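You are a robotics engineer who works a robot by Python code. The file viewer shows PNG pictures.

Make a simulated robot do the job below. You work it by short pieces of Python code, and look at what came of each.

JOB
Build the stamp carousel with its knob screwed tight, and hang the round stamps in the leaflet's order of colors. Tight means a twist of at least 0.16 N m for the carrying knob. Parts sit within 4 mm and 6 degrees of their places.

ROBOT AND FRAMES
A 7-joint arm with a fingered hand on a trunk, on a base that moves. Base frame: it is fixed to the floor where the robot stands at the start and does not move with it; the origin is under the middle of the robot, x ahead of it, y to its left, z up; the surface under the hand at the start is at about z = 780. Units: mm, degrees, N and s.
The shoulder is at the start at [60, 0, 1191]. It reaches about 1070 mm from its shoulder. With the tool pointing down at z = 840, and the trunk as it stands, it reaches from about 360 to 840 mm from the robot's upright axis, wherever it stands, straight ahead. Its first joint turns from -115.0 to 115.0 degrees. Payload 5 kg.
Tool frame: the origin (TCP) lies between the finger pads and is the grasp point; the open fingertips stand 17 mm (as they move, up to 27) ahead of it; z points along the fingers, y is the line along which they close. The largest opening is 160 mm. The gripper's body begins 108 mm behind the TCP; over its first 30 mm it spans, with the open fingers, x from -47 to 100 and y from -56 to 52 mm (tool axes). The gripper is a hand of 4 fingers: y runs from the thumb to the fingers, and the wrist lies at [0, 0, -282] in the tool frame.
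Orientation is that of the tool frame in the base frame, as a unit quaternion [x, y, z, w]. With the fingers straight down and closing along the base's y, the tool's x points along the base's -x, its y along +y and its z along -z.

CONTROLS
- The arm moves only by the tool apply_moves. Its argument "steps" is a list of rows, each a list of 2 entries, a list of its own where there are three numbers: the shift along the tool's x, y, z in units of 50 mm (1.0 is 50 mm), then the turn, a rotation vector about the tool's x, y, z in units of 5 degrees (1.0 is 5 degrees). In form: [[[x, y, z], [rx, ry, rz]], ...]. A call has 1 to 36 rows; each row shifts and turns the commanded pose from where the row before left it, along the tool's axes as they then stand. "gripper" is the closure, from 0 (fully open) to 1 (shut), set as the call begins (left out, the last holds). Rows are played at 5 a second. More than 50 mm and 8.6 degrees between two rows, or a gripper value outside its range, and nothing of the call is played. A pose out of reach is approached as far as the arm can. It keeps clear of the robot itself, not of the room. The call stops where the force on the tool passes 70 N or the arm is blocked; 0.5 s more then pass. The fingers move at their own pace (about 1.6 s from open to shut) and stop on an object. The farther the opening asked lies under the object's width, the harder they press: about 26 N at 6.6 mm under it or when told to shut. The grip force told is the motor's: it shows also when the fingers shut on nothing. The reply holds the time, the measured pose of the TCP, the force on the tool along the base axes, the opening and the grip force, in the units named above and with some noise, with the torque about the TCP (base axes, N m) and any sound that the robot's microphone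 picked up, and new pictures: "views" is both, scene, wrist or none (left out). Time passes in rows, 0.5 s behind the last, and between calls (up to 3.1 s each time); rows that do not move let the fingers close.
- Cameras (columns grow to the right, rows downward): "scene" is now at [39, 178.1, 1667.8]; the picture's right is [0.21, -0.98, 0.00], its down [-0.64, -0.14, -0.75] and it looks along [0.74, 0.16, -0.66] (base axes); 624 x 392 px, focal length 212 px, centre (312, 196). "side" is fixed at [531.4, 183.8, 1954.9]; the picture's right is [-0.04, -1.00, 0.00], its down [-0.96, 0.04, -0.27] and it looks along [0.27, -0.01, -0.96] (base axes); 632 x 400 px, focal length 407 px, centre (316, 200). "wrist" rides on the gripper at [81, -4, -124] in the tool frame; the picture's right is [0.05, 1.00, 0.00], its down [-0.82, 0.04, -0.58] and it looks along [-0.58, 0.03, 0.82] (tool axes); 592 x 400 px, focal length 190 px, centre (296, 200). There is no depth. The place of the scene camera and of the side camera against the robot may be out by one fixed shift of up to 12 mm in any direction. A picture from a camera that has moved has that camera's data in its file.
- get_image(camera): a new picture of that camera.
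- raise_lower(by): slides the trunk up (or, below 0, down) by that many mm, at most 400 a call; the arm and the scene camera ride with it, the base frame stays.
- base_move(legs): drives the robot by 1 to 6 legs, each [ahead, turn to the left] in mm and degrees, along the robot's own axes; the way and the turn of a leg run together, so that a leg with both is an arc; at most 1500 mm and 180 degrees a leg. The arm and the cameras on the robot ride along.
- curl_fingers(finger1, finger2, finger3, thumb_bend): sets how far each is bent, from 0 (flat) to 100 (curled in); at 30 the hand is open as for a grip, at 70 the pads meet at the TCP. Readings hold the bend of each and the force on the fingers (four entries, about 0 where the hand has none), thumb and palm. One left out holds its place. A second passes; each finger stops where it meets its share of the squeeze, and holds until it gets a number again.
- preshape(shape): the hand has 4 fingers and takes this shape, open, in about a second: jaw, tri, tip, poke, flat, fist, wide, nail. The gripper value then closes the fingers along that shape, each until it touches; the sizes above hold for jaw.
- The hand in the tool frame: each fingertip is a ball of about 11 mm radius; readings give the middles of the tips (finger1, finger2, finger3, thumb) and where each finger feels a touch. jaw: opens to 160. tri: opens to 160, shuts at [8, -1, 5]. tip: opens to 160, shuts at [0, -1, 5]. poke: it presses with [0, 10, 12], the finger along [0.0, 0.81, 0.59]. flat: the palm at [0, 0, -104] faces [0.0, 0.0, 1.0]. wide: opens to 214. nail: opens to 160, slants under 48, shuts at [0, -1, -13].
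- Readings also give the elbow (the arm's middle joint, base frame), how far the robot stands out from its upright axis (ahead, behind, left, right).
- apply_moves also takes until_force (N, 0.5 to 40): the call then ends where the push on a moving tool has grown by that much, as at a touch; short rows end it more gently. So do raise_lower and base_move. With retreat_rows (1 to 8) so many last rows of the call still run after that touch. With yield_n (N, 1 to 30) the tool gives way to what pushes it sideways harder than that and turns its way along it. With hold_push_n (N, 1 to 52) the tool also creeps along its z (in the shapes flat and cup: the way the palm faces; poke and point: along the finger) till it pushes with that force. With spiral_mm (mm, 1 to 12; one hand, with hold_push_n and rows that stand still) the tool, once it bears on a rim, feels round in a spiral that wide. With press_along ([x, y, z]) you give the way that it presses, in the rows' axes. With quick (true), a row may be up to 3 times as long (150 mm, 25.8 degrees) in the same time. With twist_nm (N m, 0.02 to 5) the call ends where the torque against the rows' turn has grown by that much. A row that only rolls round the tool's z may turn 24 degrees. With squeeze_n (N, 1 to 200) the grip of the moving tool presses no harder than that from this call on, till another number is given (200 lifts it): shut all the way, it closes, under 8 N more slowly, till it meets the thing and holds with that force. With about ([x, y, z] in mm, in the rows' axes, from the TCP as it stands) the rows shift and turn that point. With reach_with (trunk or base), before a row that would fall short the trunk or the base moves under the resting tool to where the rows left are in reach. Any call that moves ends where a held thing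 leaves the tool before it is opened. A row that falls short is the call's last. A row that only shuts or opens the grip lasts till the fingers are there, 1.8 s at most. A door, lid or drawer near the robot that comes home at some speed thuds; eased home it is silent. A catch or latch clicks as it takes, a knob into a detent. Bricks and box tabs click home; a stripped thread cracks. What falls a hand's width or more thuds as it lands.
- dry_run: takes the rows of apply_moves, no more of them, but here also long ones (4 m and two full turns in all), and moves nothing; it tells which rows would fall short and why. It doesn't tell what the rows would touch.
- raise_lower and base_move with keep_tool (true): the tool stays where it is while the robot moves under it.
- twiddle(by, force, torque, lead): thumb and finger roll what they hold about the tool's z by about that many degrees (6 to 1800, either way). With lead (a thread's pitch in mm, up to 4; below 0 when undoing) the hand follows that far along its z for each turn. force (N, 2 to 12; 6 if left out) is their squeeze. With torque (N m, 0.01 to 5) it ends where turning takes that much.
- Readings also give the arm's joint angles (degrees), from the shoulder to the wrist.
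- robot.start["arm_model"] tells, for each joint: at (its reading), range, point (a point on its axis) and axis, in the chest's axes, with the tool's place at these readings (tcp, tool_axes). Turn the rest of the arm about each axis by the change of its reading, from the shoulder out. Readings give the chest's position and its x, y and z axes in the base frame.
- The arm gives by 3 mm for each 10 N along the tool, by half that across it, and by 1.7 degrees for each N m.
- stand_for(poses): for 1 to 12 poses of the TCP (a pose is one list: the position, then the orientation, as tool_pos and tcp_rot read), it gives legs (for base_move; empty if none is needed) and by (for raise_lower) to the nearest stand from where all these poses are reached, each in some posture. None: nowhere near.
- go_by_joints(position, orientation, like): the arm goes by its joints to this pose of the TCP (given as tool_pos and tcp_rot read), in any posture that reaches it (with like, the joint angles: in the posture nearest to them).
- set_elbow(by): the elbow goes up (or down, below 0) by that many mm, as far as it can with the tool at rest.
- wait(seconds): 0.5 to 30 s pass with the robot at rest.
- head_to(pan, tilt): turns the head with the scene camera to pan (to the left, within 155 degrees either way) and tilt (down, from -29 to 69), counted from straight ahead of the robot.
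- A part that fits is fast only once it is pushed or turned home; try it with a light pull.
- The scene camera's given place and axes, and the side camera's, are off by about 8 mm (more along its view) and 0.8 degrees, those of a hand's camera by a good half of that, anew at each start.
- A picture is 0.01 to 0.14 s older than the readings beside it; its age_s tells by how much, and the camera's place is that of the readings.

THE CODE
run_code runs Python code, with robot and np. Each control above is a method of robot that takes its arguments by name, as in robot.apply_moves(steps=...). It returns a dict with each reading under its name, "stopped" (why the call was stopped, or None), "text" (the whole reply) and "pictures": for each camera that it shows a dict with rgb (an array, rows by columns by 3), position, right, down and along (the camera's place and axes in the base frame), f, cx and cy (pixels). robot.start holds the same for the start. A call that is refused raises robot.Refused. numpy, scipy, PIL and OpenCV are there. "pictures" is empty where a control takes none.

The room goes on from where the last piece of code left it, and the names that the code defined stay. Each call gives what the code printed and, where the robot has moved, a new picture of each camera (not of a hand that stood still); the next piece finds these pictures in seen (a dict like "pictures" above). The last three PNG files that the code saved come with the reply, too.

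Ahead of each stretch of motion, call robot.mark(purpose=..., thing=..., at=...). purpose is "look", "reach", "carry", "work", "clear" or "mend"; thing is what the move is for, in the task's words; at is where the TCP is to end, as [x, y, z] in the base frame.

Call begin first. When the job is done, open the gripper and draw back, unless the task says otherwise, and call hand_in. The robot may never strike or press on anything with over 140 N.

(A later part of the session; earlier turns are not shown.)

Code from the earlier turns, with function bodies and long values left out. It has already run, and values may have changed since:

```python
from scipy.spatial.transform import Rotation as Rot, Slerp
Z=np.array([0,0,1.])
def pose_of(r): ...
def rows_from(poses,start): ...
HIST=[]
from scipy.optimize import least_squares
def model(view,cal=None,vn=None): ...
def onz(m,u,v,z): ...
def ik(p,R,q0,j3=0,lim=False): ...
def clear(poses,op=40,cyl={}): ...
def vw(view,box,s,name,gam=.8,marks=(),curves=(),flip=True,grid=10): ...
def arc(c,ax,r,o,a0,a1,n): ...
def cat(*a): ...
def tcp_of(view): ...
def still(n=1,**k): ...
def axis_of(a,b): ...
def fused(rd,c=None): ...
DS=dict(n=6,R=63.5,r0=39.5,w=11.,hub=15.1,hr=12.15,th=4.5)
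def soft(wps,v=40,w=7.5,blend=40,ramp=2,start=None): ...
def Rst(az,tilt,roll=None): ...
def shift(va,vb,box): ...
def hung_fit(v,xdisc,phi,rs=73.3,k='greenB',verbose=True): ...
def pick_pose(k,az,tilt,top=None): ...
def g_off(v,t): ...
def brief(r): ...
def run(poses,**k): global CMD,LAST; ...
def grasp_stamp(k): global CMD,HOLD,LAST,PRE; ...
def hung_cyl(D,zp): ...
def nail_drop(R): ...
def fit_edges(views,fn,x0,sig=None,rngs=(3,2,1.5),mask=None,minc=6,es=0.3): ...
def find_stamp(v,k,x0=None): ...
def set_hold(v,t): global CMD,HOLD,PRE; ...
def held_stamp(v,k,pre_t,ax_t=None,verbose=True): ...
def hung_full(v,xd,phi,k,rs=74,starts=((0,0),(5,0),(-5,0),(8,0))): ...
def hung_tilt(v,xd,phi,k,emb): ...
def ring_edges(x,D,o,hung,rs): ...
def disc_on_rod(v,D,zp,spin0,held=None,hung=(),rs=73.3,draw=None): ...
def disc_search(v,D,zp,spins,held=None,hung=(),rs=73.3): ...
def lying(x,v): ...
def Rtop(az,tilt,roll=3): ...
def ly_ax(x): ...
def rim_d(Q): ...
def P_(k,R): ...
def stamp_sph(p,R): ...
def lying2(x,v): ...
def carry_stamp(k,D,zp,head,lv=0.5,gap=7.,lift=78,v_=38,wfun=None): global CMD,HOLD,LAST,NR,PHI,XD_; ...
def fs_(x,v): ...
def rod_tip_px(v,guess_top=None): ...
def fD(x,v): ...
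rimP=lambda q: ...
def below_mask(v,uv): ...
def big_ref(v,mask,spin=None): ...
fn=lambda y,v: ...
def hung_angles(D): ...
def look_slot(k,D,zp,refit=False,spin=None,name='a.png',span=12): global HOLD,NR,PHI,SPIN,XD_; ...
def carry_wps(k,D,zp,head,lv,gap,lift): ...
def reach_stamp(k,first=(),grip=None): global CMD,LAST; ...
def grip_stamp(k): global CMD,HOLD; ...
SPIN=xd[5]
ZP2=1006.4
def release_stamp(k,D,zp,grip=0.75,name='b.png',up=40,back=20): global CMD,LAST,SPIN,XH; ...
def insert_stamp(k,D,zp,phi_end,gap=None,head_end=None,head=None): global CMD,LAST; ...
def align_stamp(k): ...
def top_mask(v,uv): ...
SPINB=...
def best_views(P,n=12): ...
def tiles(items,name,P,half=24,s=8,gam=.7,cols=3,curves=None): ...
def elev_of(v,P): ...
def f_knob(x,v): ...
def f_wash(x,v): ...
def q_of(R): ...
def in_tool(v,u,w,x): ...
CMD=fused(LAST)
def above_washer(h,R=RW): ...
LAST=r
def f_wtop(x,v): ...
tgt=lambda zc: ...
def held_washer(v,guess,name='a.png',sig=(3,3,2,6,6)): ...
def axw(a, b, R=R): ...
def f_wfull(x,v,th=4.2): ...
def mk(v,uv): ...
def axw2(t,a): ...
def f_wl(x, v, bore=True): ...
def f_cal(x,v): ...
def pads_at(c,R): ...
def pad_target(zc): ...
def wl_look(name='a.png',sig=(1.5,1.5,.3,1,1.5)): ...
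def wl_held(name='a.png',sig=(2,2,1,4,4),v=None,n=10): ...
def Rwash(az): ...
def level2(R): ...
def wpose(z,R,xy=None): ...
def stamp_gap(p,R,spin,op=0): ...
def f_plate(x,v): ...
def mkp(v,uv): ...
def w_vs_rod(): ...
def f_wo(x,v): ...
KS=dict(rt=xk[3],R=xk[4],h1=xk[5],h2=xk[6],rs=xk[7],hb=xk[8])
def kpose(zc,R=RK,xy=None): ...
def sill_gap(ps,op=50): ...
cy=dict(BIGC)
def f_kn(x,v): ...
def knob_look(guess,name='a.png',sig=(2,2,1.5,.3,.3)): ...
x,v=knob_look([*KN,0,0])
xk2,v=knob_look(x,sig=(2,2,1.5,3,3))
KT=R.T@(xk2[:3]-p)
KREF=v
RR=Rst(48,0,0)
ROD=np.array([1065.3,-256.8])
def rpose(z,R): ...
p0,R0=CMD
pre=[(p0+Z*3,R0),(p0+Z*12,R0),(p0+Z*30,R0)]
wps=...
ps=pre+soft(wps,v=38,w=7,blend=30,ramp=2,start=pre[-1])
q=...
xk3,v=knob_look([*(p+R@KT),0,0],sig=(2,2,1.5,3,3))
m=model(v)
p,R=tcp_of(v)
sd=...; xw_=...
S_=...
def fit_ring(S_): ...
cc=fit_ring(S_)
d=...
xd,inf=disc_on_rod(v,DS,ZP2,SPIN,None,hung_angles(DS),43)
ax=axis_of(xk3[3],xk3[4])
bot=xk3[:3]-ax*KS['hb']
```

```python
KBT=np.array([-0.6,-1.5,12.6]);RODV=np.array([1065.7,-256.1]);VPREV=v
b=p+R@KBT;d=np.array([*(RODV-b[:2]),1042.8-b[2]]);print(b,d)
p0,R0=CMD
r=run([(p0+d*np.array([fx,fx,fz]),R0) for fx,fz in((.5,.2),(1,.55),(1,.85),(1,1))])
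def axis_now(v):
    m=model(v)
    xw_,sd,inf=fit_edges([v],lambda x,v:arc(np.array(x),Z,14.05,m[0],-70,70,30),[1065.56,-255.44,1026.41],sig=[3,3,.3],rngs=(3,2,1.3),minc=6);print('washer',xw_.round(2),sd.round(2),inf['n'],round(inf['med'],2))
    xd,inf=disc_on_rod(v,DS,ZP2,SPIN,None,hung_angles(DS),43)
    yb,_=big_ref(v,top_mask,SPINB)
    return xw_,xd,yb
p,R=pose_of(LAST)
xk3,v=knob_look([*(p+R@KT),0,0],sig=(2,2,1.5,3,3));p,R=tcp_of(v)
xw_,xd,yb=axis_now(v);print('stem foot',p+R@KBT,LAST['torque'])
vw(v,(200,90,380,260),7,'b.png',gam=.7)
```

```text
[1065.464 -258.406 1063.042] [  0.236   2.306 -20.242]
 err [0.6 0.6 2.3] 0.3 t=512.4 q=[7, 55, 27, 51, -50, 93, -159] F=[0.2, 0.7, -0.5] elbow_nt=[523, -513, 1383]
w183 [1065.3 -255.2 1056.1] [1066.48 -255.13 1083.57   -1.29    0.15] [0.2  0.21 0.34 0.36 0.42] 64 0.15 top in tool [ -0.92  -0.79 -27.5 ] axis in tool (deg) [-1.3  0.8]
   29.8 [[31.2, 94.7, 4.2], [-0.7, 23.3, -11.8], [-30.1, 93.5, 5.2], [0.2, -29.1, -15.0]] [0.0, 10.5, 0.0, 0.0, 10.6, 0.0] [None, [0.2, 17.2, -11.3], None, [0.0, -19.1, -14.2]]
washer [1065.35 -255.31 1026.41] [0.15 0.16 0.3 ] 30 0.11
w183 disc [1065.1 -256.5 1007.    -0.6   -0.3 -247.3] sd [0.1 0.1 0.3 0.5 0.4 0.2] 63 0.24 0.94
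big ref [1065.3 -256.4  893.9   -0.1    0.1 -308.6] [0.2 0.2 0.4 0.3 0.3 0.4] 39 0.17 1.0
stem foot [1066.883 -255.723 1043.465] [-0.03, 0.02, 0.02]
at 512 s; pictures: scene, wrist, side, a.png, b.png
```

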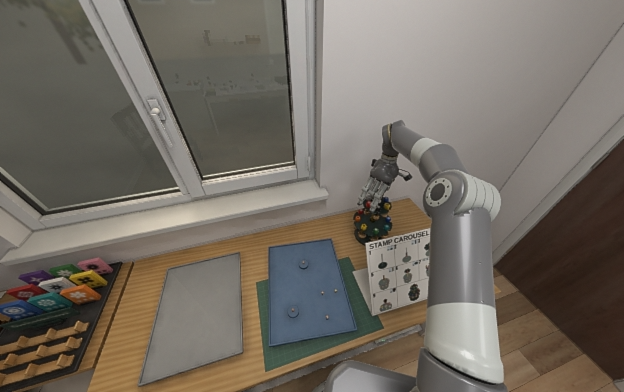

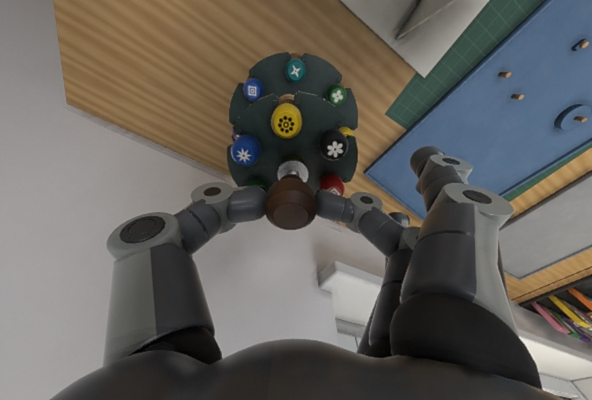

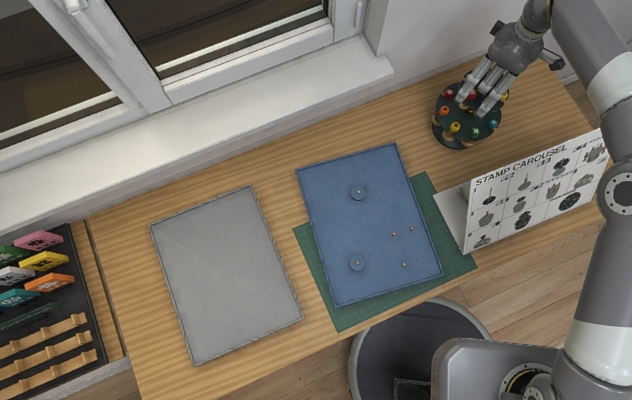

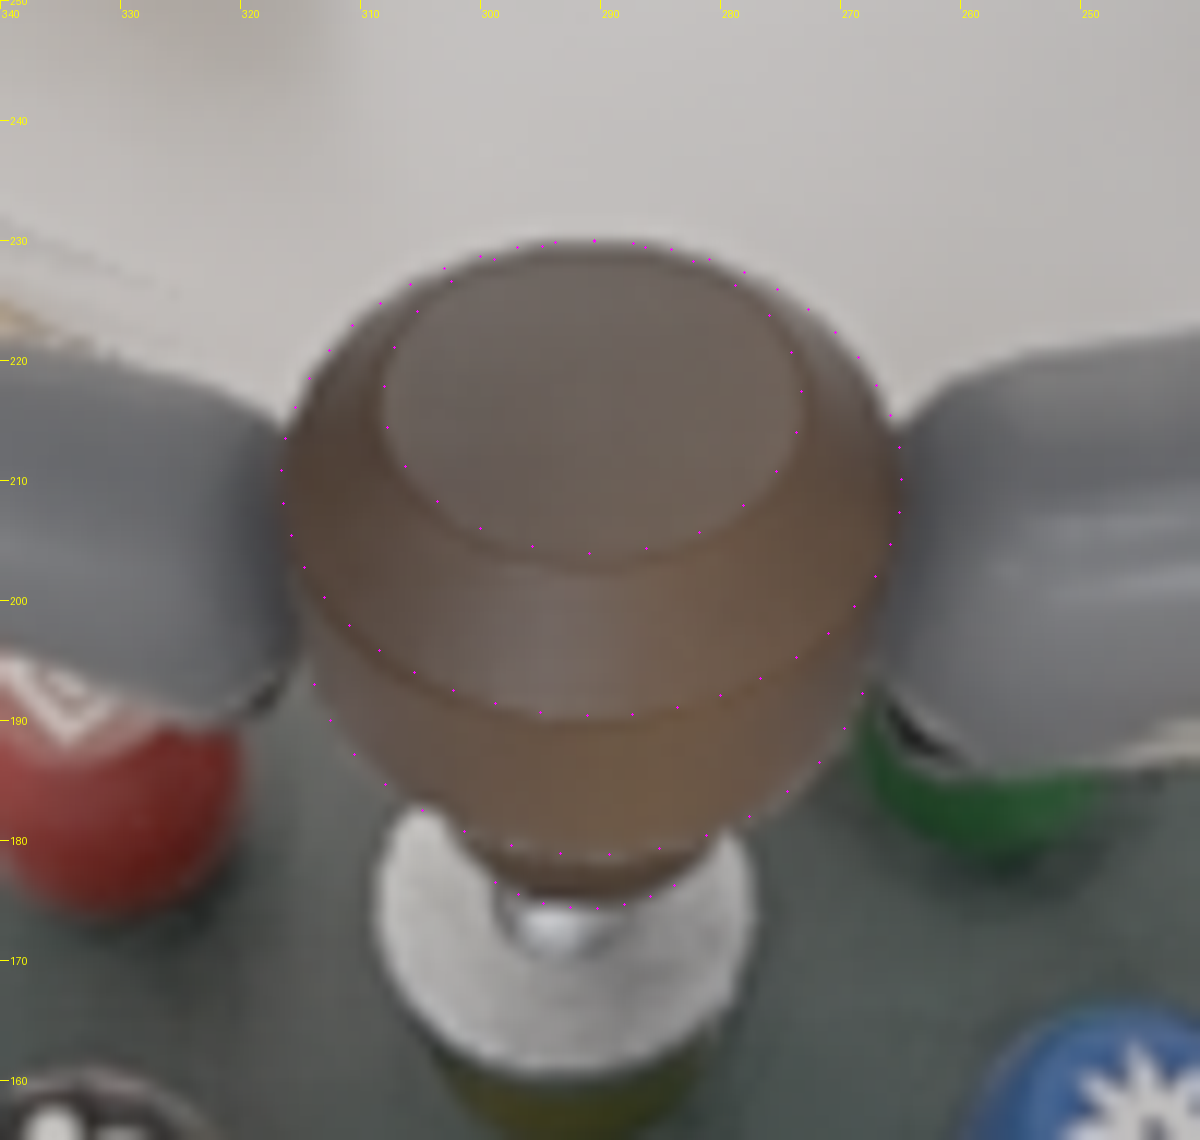

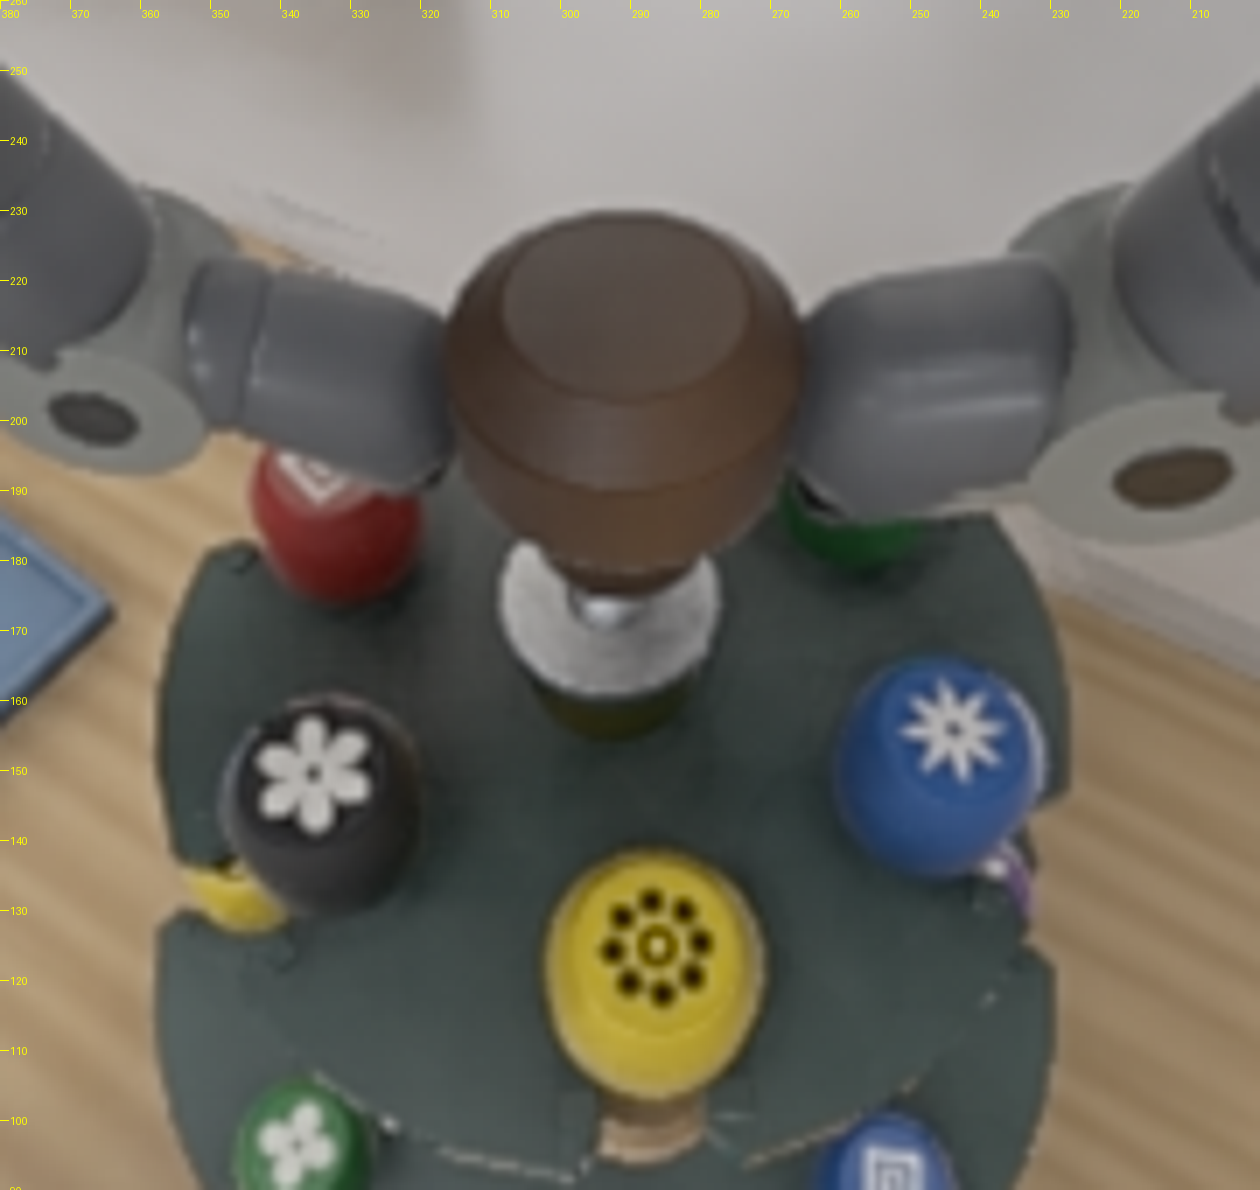

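```python
p0,R0=CMD;d=np.array([-1.4,-.4,0])
r=run([(p0+d-Z*z,R0) for z in(.8,2.5,4.5,6.5,8.5,10.5,12.5)],until_force=2)
p,R=pose_of(LAST)
xk3,v=knob_look([*(p+R@KT),0,0],sig=(2,2,1.5,3,3));p,R=tcp_of(v)
xw_,xd,yb=axis_now(v);print('stem foot',p+R@KBT,LAST['torque'],LAST['text'][:400])
```

```text
!! stopped/short: stopped in row 5: the force on the tool changed by as much as was asked; the commanded pose now lies on the row's line, as far along as the tool got err [ 0.2 -1.   9.2] 0.3 t=513.8 q=[7, 55, 28, 52, -50, 92, -158] F=[0.6, -0.5, 0.0] elbow_nt=[524, -514, 1382]
w184 [1063.2 -256.1 1051. ] [1064.07 -256.16 1078.54   -0.61   -1.29] [0.19 0.2  0.33 0.36 0.41] 64 0.13 top in tool [ -0.67  -0.68 -27.57] axis in tool (deg) [0.2 1.4]
   29.7 [[31.2, 94.7, 4.2], [-0.7, 23.3, -11.8], [-30.1, 93.5, 5.2], [0.2, -29.1, -15.0]] [0.0, 10.6, 0.0, 0.0, 11.2, 0.1] [None, [0.0, 17.1, -12.0], None, [0.0, -18.5, -14.0]]
washer [1065.6  -256.07 1026.4 ] [0.16 0.16 0.3 ] 29 0.11
w184 disc [1065.7 -257.6 1006.5    0.8   -0.1 -244.6] sd [0.1 0.1 0.3 0.4 0.4 0.2] 54 0.19 0.98
big ref [1065.5 -257.1  893.8    0.1   -0.  -309.1] [0.1 0.2 0.4 0.3 0.3 0.3] 47 0.17 1.0
stem foot [1064.754 -256.629 1038.373] [0.01, -0.01, 0.01] time_s: 513.8
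tool_pos: [1063.8, -255.6, 1050.5]
tcp_rot: [-0.406, 0.914, 0.002, 0.002]
ft_force: [0.6, -0.5, 0.0]
torque: [0.01, -0.01, 0.01]
gripper_width: 29.7
gripper_force: 11.8
shape: nail
bend: [27.0, 69.0, 27.0, 52.0]
finger forces: [0.0, 10.6, 0.0, 0.0, 11.2, 0.1]
fingertips: [[31.2, 94.7, 4.2], [-0.7, 23.3, -11.8], [-30.1, 93.5, 5.2], [0.2, -29.1, -15.0]]
touch: [-, [0.0, 17.1, -12.0], -
at 514 s; pictures: scene, wrist, side, a.png
```

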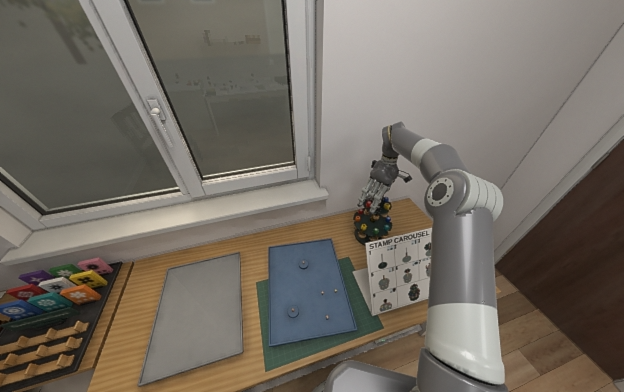

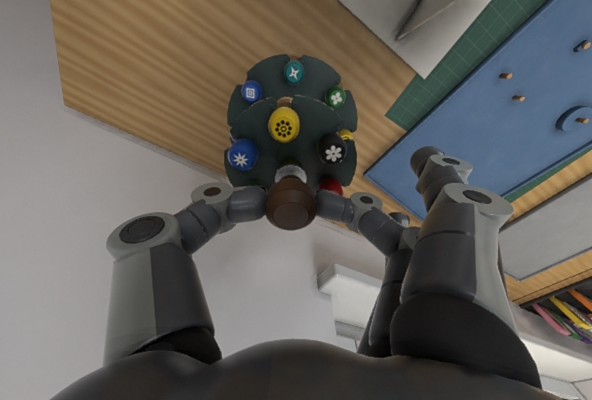

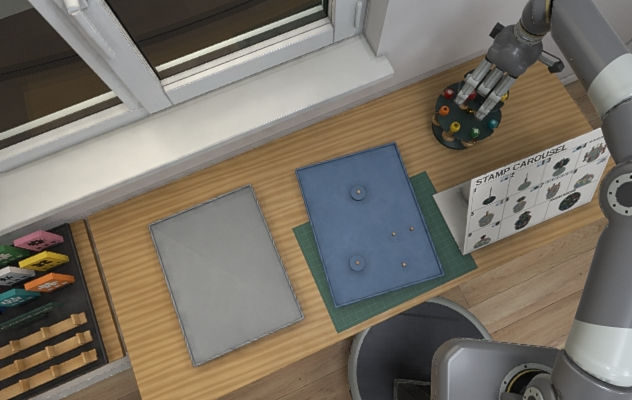

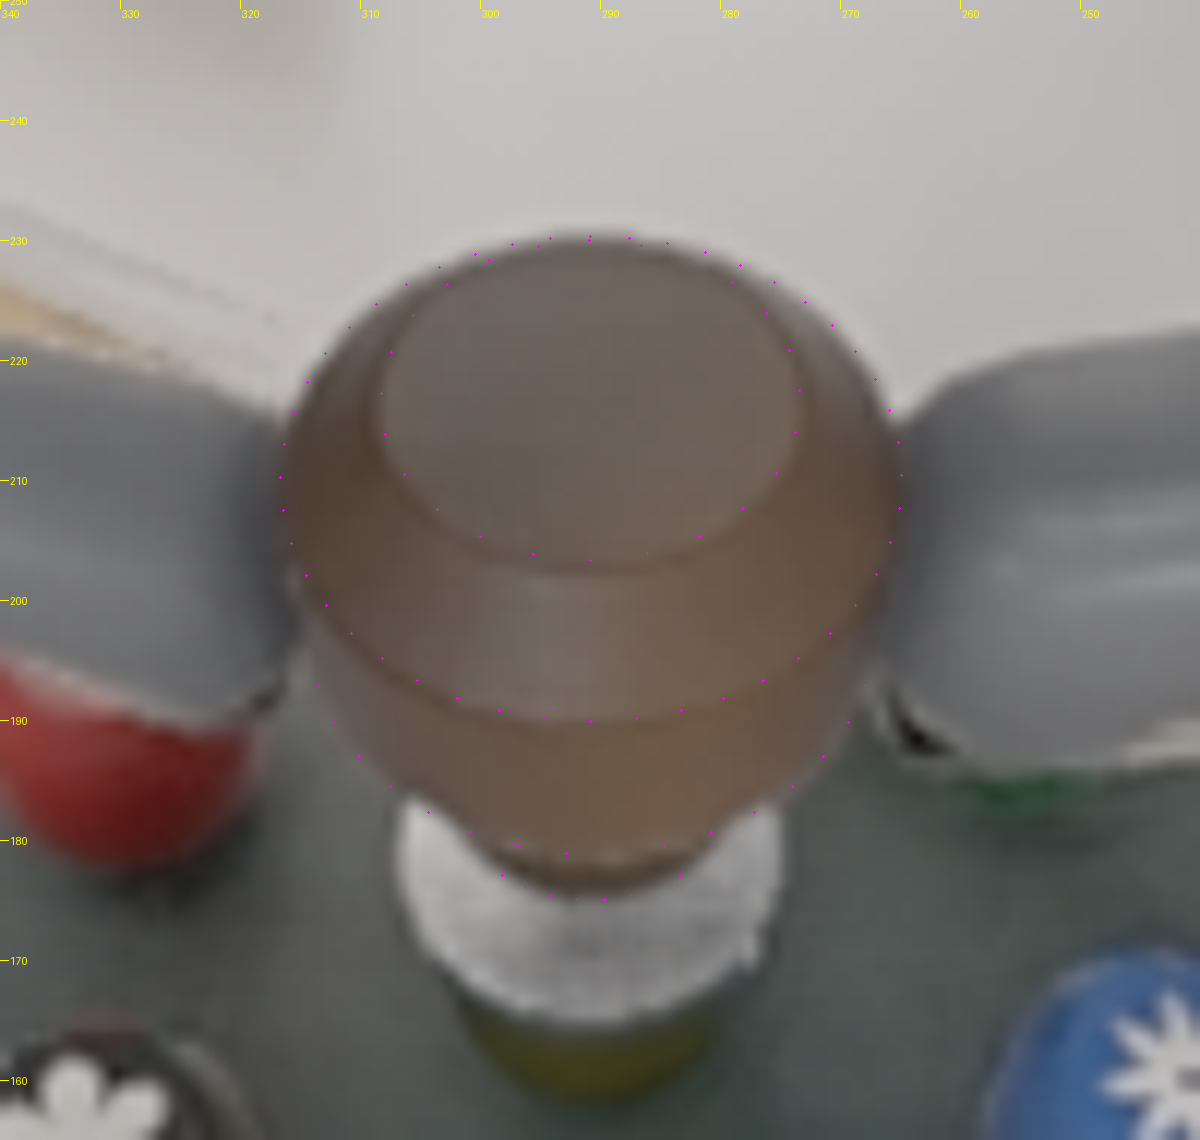

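```python
p0,R0=CMD;d=np.array([1.0,-.3,0])
robot.mark(purpose='work',thing='screw the knob tight',at=[1065,-257,1039])
r=run([(p0+d,R0)]*5,hold_push_n=3);print(r['text'])
p,R=pose_of(LAST);CMD=(np.array([CMD[0][0],CMD[0][1],p[2]]),CMD[1])
xk3,v=knob_look([*(p+R@KT),0,0],sig=(2,2,1.5,3,3));p,R=tcp_of(v)
xw_,xd,yb=axis_now(v);print('stem foot',xk3[:3]-axis_of(xk3[3],xk3[4])*39.8,LAST['torque'])
```

```text
err [-0.6  0.  -4. ] 0.1 t=515.2 q=[7, 55, 28, 53, -50, 91, -158] F=[2.3, -0.4, 0.6] elbow_nt=[524, -515, 1381]
time_s: 515.2
tool_pos: [1063.6, -255.9, 1046.6]
tcp_rot: [-0.406, 0.914, 0.002, 0.002]
ft_force: [2.3, -0.4, 0.6]
mean force: [0.99, -0.04, -0.23]
torque: [-0.03, -0.02, 0.02]
gripper_width: 29.7
gripper_force: 11.6
shape: nail
bend: [27.0, 69.0, 27.0, 52.0]
finger forces: [0.0, 10.1, 0.1, 0.0, 11.8, 0.0]
fingertips: [[31.2, 94.7, 4.2], [-0.7, 23.3, -11.8], [-30.1, 93.5, 5.2], [0.2, -29.1, -15.0]]
touch: [-, [-0.2, 15.0, -11.1], -, [0.6, -18.4, -14.4]]
joint angles: [7.1, 54.9, 27.5, 52.7, -49.8, 91.3, -158.0]
elbow: [675.1, -289.2, 1381.3]
joints allow a turn about the tool's z of: [360.0, -10.0]
trunk travel left (down, up): [-799.0, 191.0]
robot x, y, heading: [281.5, -214.8, -7.8]
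stands out: [864.0, 302.0, 345.0, 345.0]
chest position: [282.7, -211.7, 1189.4]
chest axes: [[0.9904, -0.1383, -0.0004], [0.1383, 0.9904, -0.0001], [0.0004, 0.0, 1.0]]
head pan, tilt: [12.3, 41.0]
w185 [1063.5 -256.2 1046.6] [1064.15 -256.57 1074.22    0.3    -2.44] [0.19 0.19 0.34 0.35 0.41] 64 0.14 top in tool [ -0.28  -0.78 -27.58] axis in tool (deg) [1.6 1.6]
   29.7 [[31.2, 94.7, 4.2], [-0.7, 23.3, -11.8], [-30.1, 93.5, 5.2], [0.2, -29.1, -15.0]] [0.0, 10.1, 0.1, 0.0, 11.8, 0.0] [None, [-0.2, 15.0, -11.1], None, [0.6, -18.4, -14.4]]
washer [1065.57 -256.08 1026.38] [0.16 0.17 0.3 ] 30 0.17
w185 disc [1065.5 -257.3 1006.6    0.1   -0.  -248.1] sd [0.1 0.1 0.3 0.3 0.3 0.3] 62 0.2 0.94
big ref [1065.6 -256.8  893.9   -0.1    0.  -308.9] [0.2 0.2 0.4 0.3 0.3 0.4] 38 0.19 1.0
stem foot [1065.842 -256.354 1034.461] [-0.03, -0.02, 0.02]
at 515 s; pictures: scene, wrist, side, a.png
```

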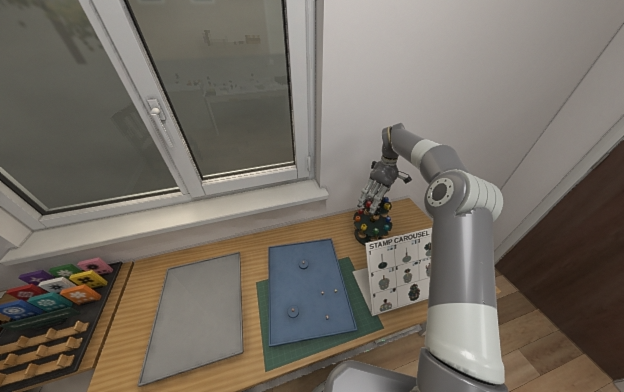

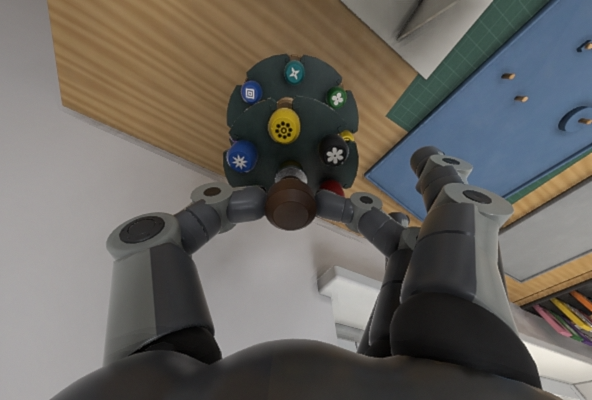

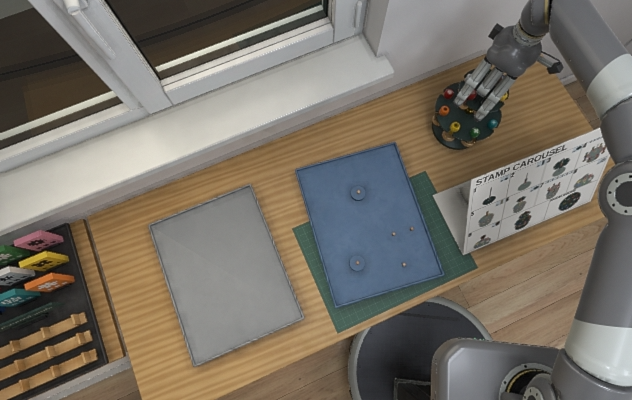

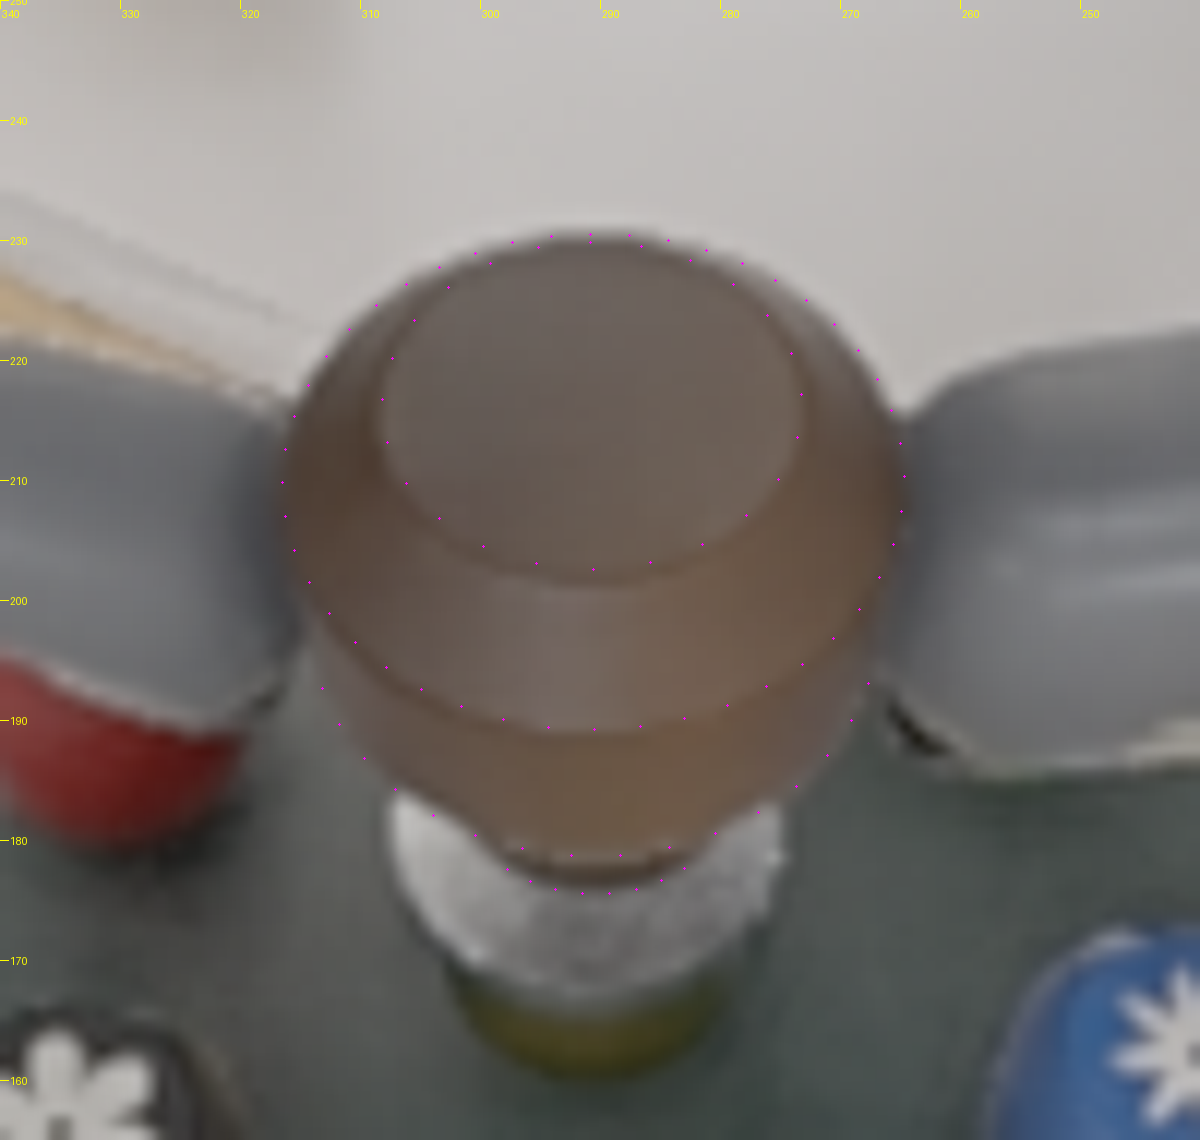

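```python
p0,R0=CMD;d=np.array([1.5,-.1,0])
r=run([(p0+d,R0)]*4,hold_push_n=3);print(r['mean force'],r['tool_pos'])
def resync():
    global CMD
    p,R=fused(LAST);CMD=(np.array([CMD[0][0],CMD[0][1],p[2]]),CMD[1])
resync();p,R=pose_of(LAST)
xk3,v=knob_look([*(p+R@KT),0,0],sig=(2,2,1.5,3,3));p,R=tcp_of(v)
xw_,xd,yb=axis_now(v);print('stem foot',xk3[:3]-axis_of(xk3[3],xk3[4])*39.8,LAST['torque'])
```

```text
err [-0.4 -0.3 -2.4] 0.1 t=516.1 q=[7, 56, 27, 52, -50, 92, -158] F=[0.6, 0.3, 2.2] elbow_nt=[524, -514, 1381]
[1.08, 1.04, 1.83] [1065.3, -256.3, 1044.2]
w186 [1065.  -256.8 1044.5] [1066.54 -256.96 1072.44   -0.85    0.77] [0.19 0.2  0.33 0.36 0.39] 67 0.17 top in tool [ -1.04  -1.21 -27.94] axis in tool (deg) [-1.3  0.1]
   29.7 [[31.2, 94.7, 4.2], [-0.7, 23.3, -11.8], [-30.1, 93.5, 5.2], [0.2, -29.1, -15.0]] [0.0, 11.4, 0.0, 0.0, 11.0, 0.1] [None, [0.0, 16.5, -12.5], None, [0.5, -19.4, -14.3]]
washer [1065.74 -257.47 1026.4 ] [0.16 0.17 0.3 ] 30 0.16
w186 disc [1066.  -257.2 1005.8   -0.4   -1.2 -245.5] sd [0.1 0.1 0.3 0.4 0.3 0.3] 50 0.19 0.94
big ref [1065.8 -258.1  893.7    0.    -0.1 -309.1] [0.2 0.2 0.4 0.3 0.3 0.4] 38 0.16 1.0
stem foot [1066.007 -257.551 1032.646] [-0.01, 0.03, 0.01]
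at 516 s; pictures: scene, wrist, side, a.png
```

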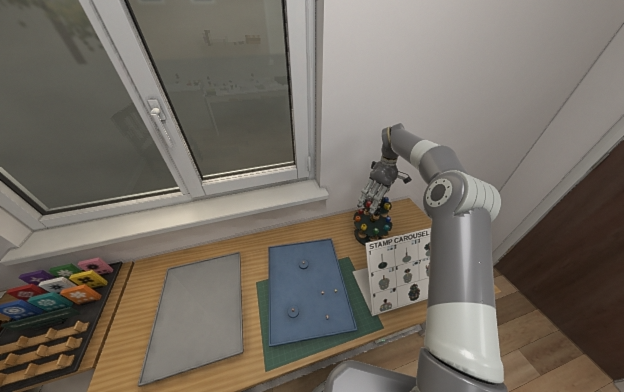

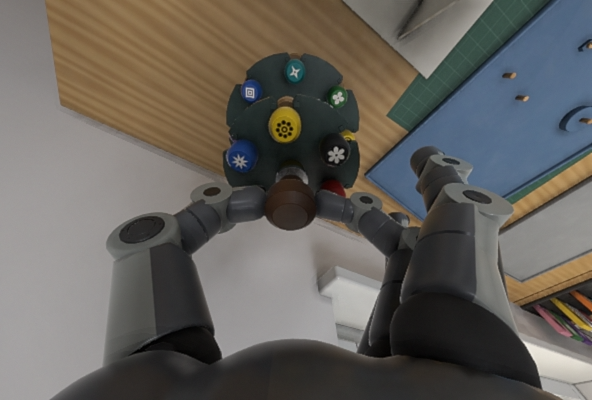

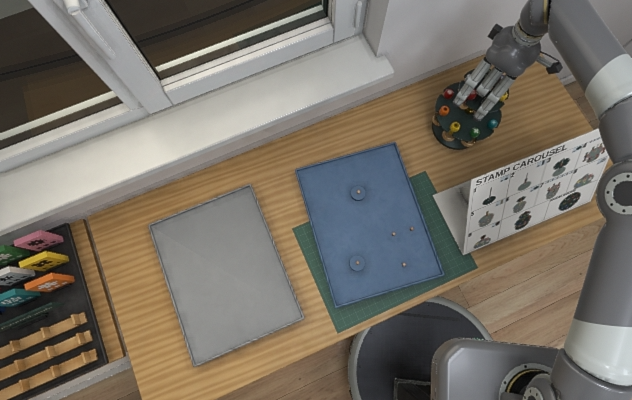

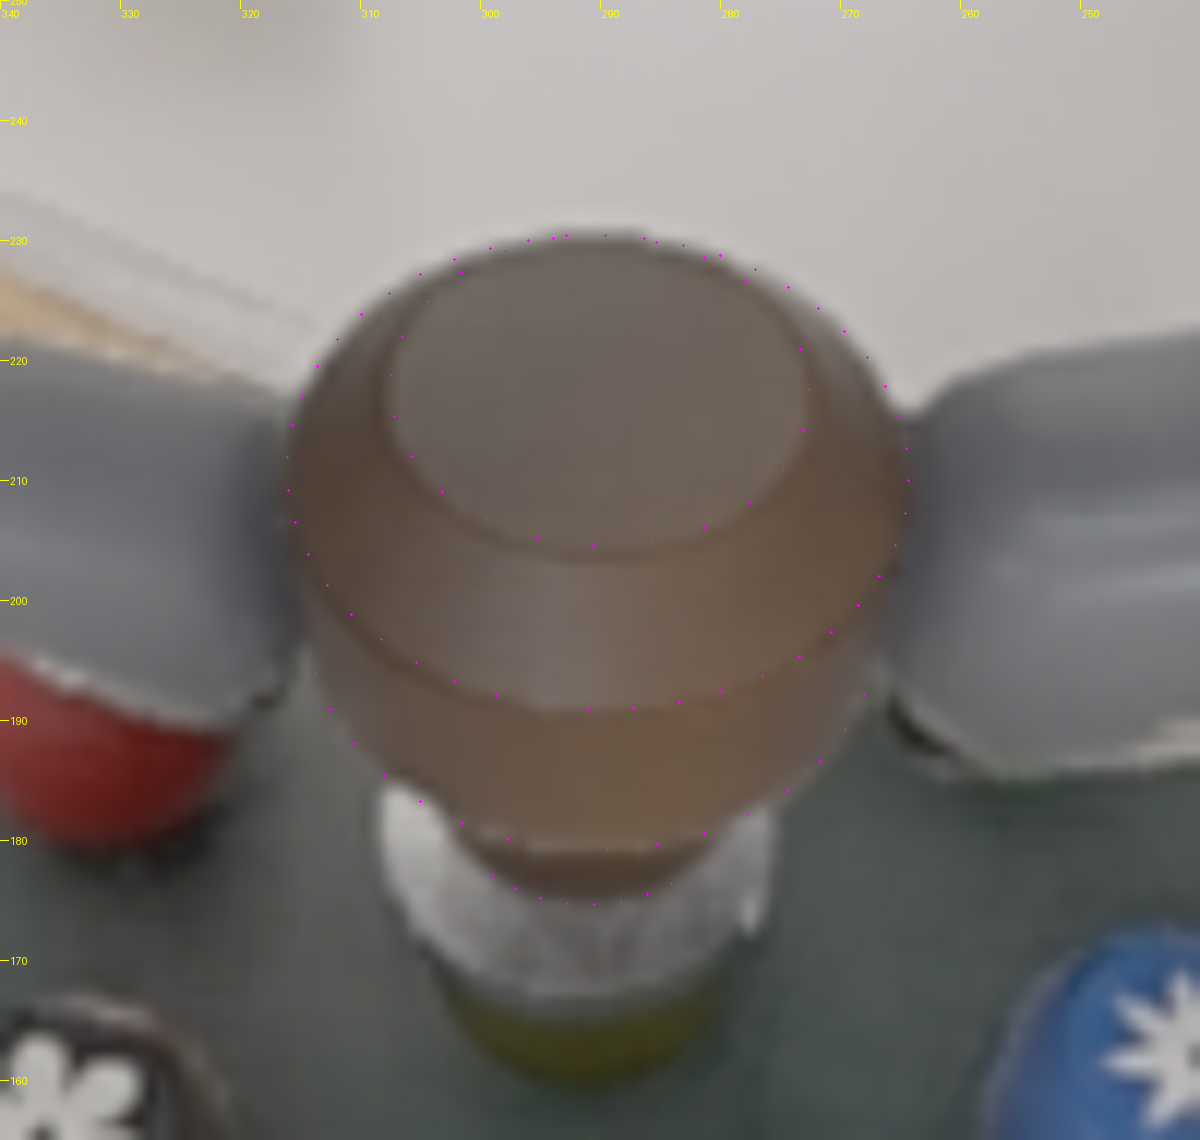

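```python
AB=np.array([-0.8,-1.2,0])
def turn(degs,about=AB,**k):
    global CMD,LAST
    r=robot.apply_moves(steps=[[[0,0,0],[0,0,d/5]] for d in degs],about=list(map(float,about)),**k)
    LAST=r;HIST.append({a:b for a,b in r.items() if a!='pictures'})
    p0,R0=CMD;R1=R0@Rot.from_rotvec([0,0,np.radians(sum(degs))]).as_matrix();CMD=(p0+R0@about-R1@about,R1)
    if r['stopped']:CMD=fused(r)
    else:resync()
    p,R=fused(r);known=set(robot.start.keys())|{'touch'}
    print('stopped:',r['stopped'],'| z %.1f'%p[2],'axis',(p+R@about).round(1)[:2],'heading %.1f'%(np.degrees(np.arctan2(R[1,1],R[0,1]))-90),brief(r),'T',r['torque'],{a:b for a,b in r.items() if a not in known})
    print('  ',r['gripper_width'],r['fingertips'],r['finger forces'],r.get('touch'))
    return r
r=turn([5,10]+[15]*8+[10,5],hold_push_n=3,twist_nm=0.12)
p,R=pose_of(LAST)
xk3,v=knob_look([*(p+R@KT),0,0],sig=(2,2,1.5,3,3));p,R=tcp_of(v)
print('stem foot',xk3[:3]-axis_of(xk3[3],xk3[4])*39.8)
```

```text
stopped: None | z 1044.0 axis [1065.2 -257.2] heading -102.2 t=519.0 q=[-4, 54, 3, 51, -29, 90, -16] F=[-0.5, -2.1, 1.9] elbow_nt=[545, -474, 1388] T [-0.01, -0.08, 0.02] {"joints allow a turn about the tool's z of": [250.0, -160.0]}
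   29.7 [[31.2, 94.7, 4.2], [-0.7, 23.3, -11.8], [-30.1, 93.5, 5.2], [0.2, -29.1, -15.0]] [0.0, 11.8, 0.1, 0.0, 11.9, 0.0] [None, [0.6, 15.4, -12.2], None, [0.0, -18.9, -13.4]]
w187 [1066.7 -256.6 1044.3] [1065.25 -257.33 1072.4     1.14   -0.54] [0.13 0.26 0.36 0.3  0.5 ] 65 0.2 top in tool [ -0.96  -1.35 -28.12] axis in tool (deg) [-1.  -0.5]
   29.7 [[31.2, 94.7, 4.2], [-0.7, 23.3, -11.8], [-30.1, 93.5, 5.2], [0.2, -29.1, -15.0]] [0.0, 11.8, 0.1, 0.0, 11.9, 0.0] [None, [0.6, 15.4, -12.2], None, [0.0, -18.9, -13.4]]
stem foot [1065.628 -256.544 1032.61 ]
at 519 s; pictures: scene, wrist, side, a.png
```

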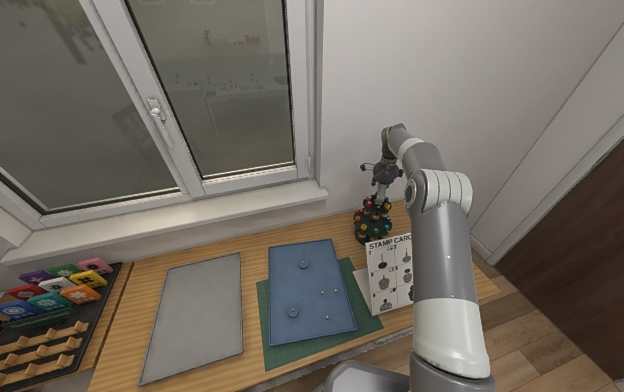

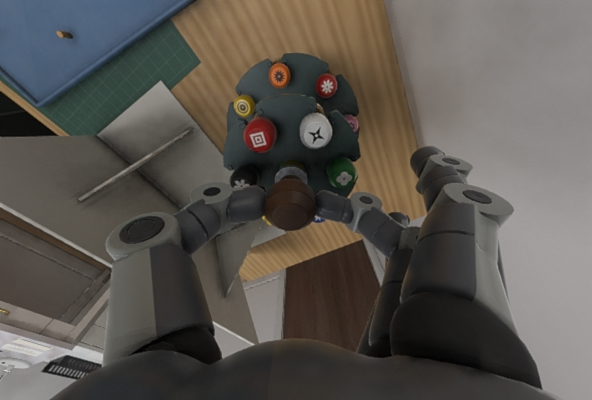

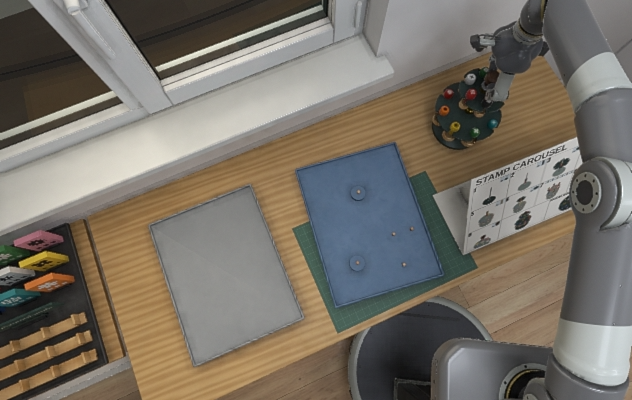

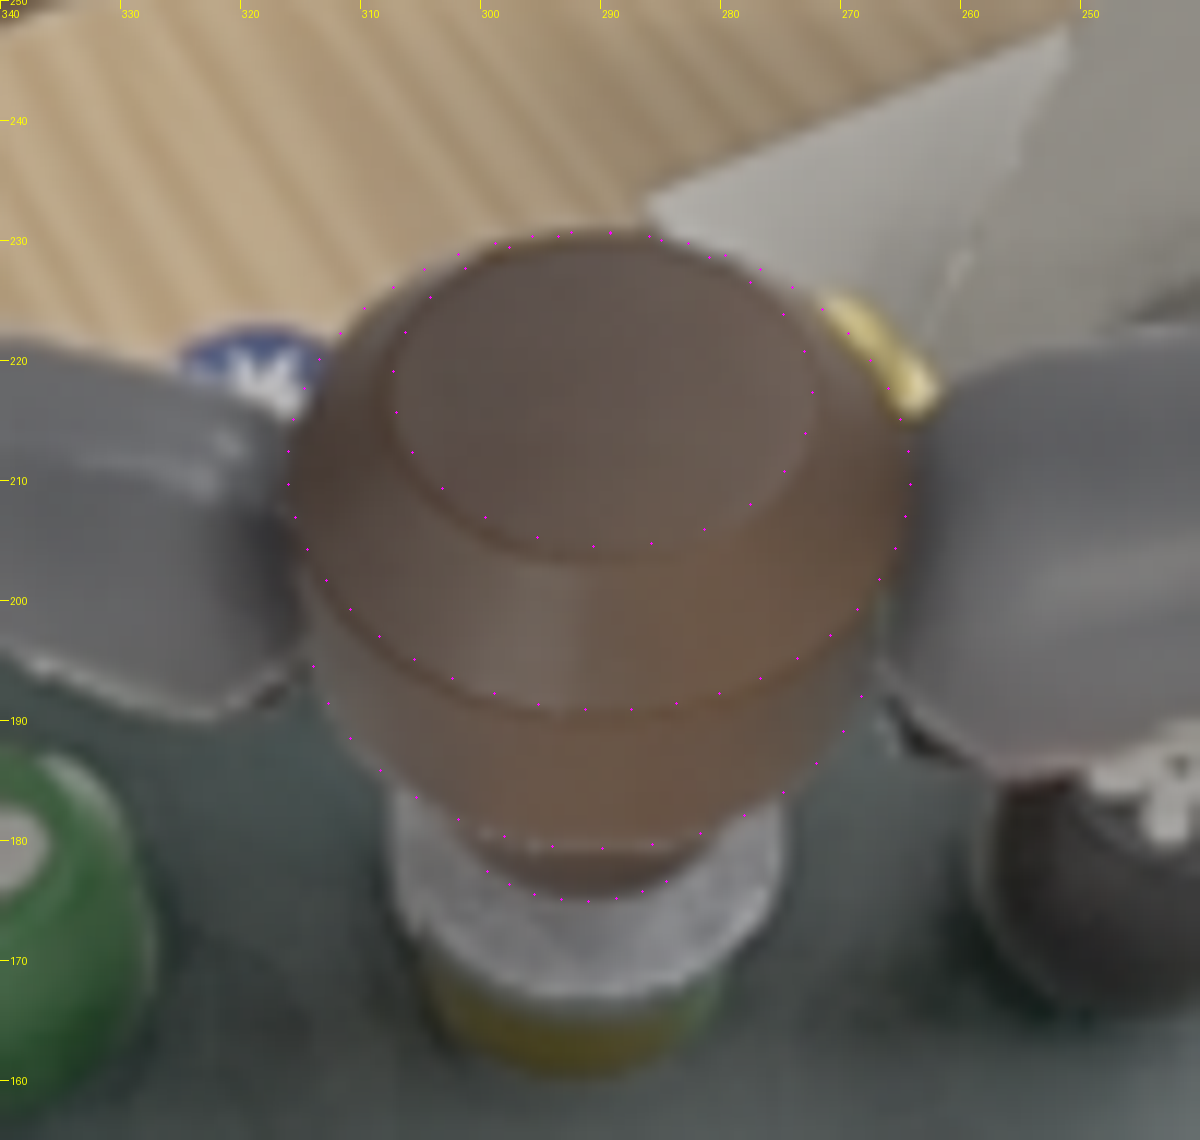

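```python
def gap_now():
    p,R=pose_of(LAST)
    xk3,v=knob_look([*(p+R@KT),0,0],sig=(2,2,1.5,3,3));m=model(v)
    foot=xk3[:3]-axis_of(xk3[3],xk3[4])*39.8
    yb,_=big_ref(v,top_mask,SPINB)
    xw_,sd,inf=fit_edges([v],lambda x,v:cat(arc(np.array([x[0],x[1],x[2]]),Z,14.05,m[0],-70,70,30)),[*foot[:2],1026.4],sig=[.3,.3,3],rngs=(3,2,1.3),minc=6)
    print('foot',foot.round(1),'washer',xw_.round(1),inf['n'],'gap %.1f'%(foot[2]-xw_[2]))
    return xk3,v
r=turn([5,12]+[18]*8+[12,5],hold_push_n=4,twist_nm=0.12)
xk3,v=gap_now()
```

```text
stopped: None | z 1043.0 axis [1065.7 -256.1] heading 79.8 t=522.3 q=[-19, 57, -33, 52, 0, 93, 147] F=[-0.3, 0.3, 5.0] elbow_nt=[574, -411, 1376] T [-0.02, -0.01, -0.01] {"joints allow a turn about the tool's z of": [80.0, -340.0]}
   30.0 [[31.2, 94.7, 4.2], [-0.1, 24.2, -13.1], [-30.1, 93.5, 5.2], [0.3, -29.0, -14.8]] [0.0, 12.5, 0.0, 0.1, 11.9, 0.0] [None, [-0.3, 16.0, -13.6], None, [0.1, -18.9, -14.8]]
w188 [1064.6 -256.9 1043. ] [1066.13 -256.26 1071.8    -1.22    0.39] [0.12 0.26 0.34 0.29 0.49] 60 0.18 top in tool [ -1.09  -1.27 -28.78] axis in tool (deg) [-1.7  0. ]
   30.0 [[31.2, 94.7, 4.2], [-0.1, 24.2, -13.1], [-30.1, 93.5, 5.2], [0.3, -29.0, -14.8]] [0.0, 12.5, 0.0, 0.1, 11.9, 0.0] [None, [-0.3, 16.0, -13.6], None, [0.1, -18.9, -14.8]]
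big ref [1066.5 -257.6  893.7   -0.     0.  -305.7] [0.2 0.1 0.5 0.3 0.3 0.2] 41 0.1 0.98
foot [1065.9 -257.1 1032. ] washer [1065.5 -257.  1027.7] 30 gap 4.3
at 522 s; pictures: scene, wrist, side, a.png
```

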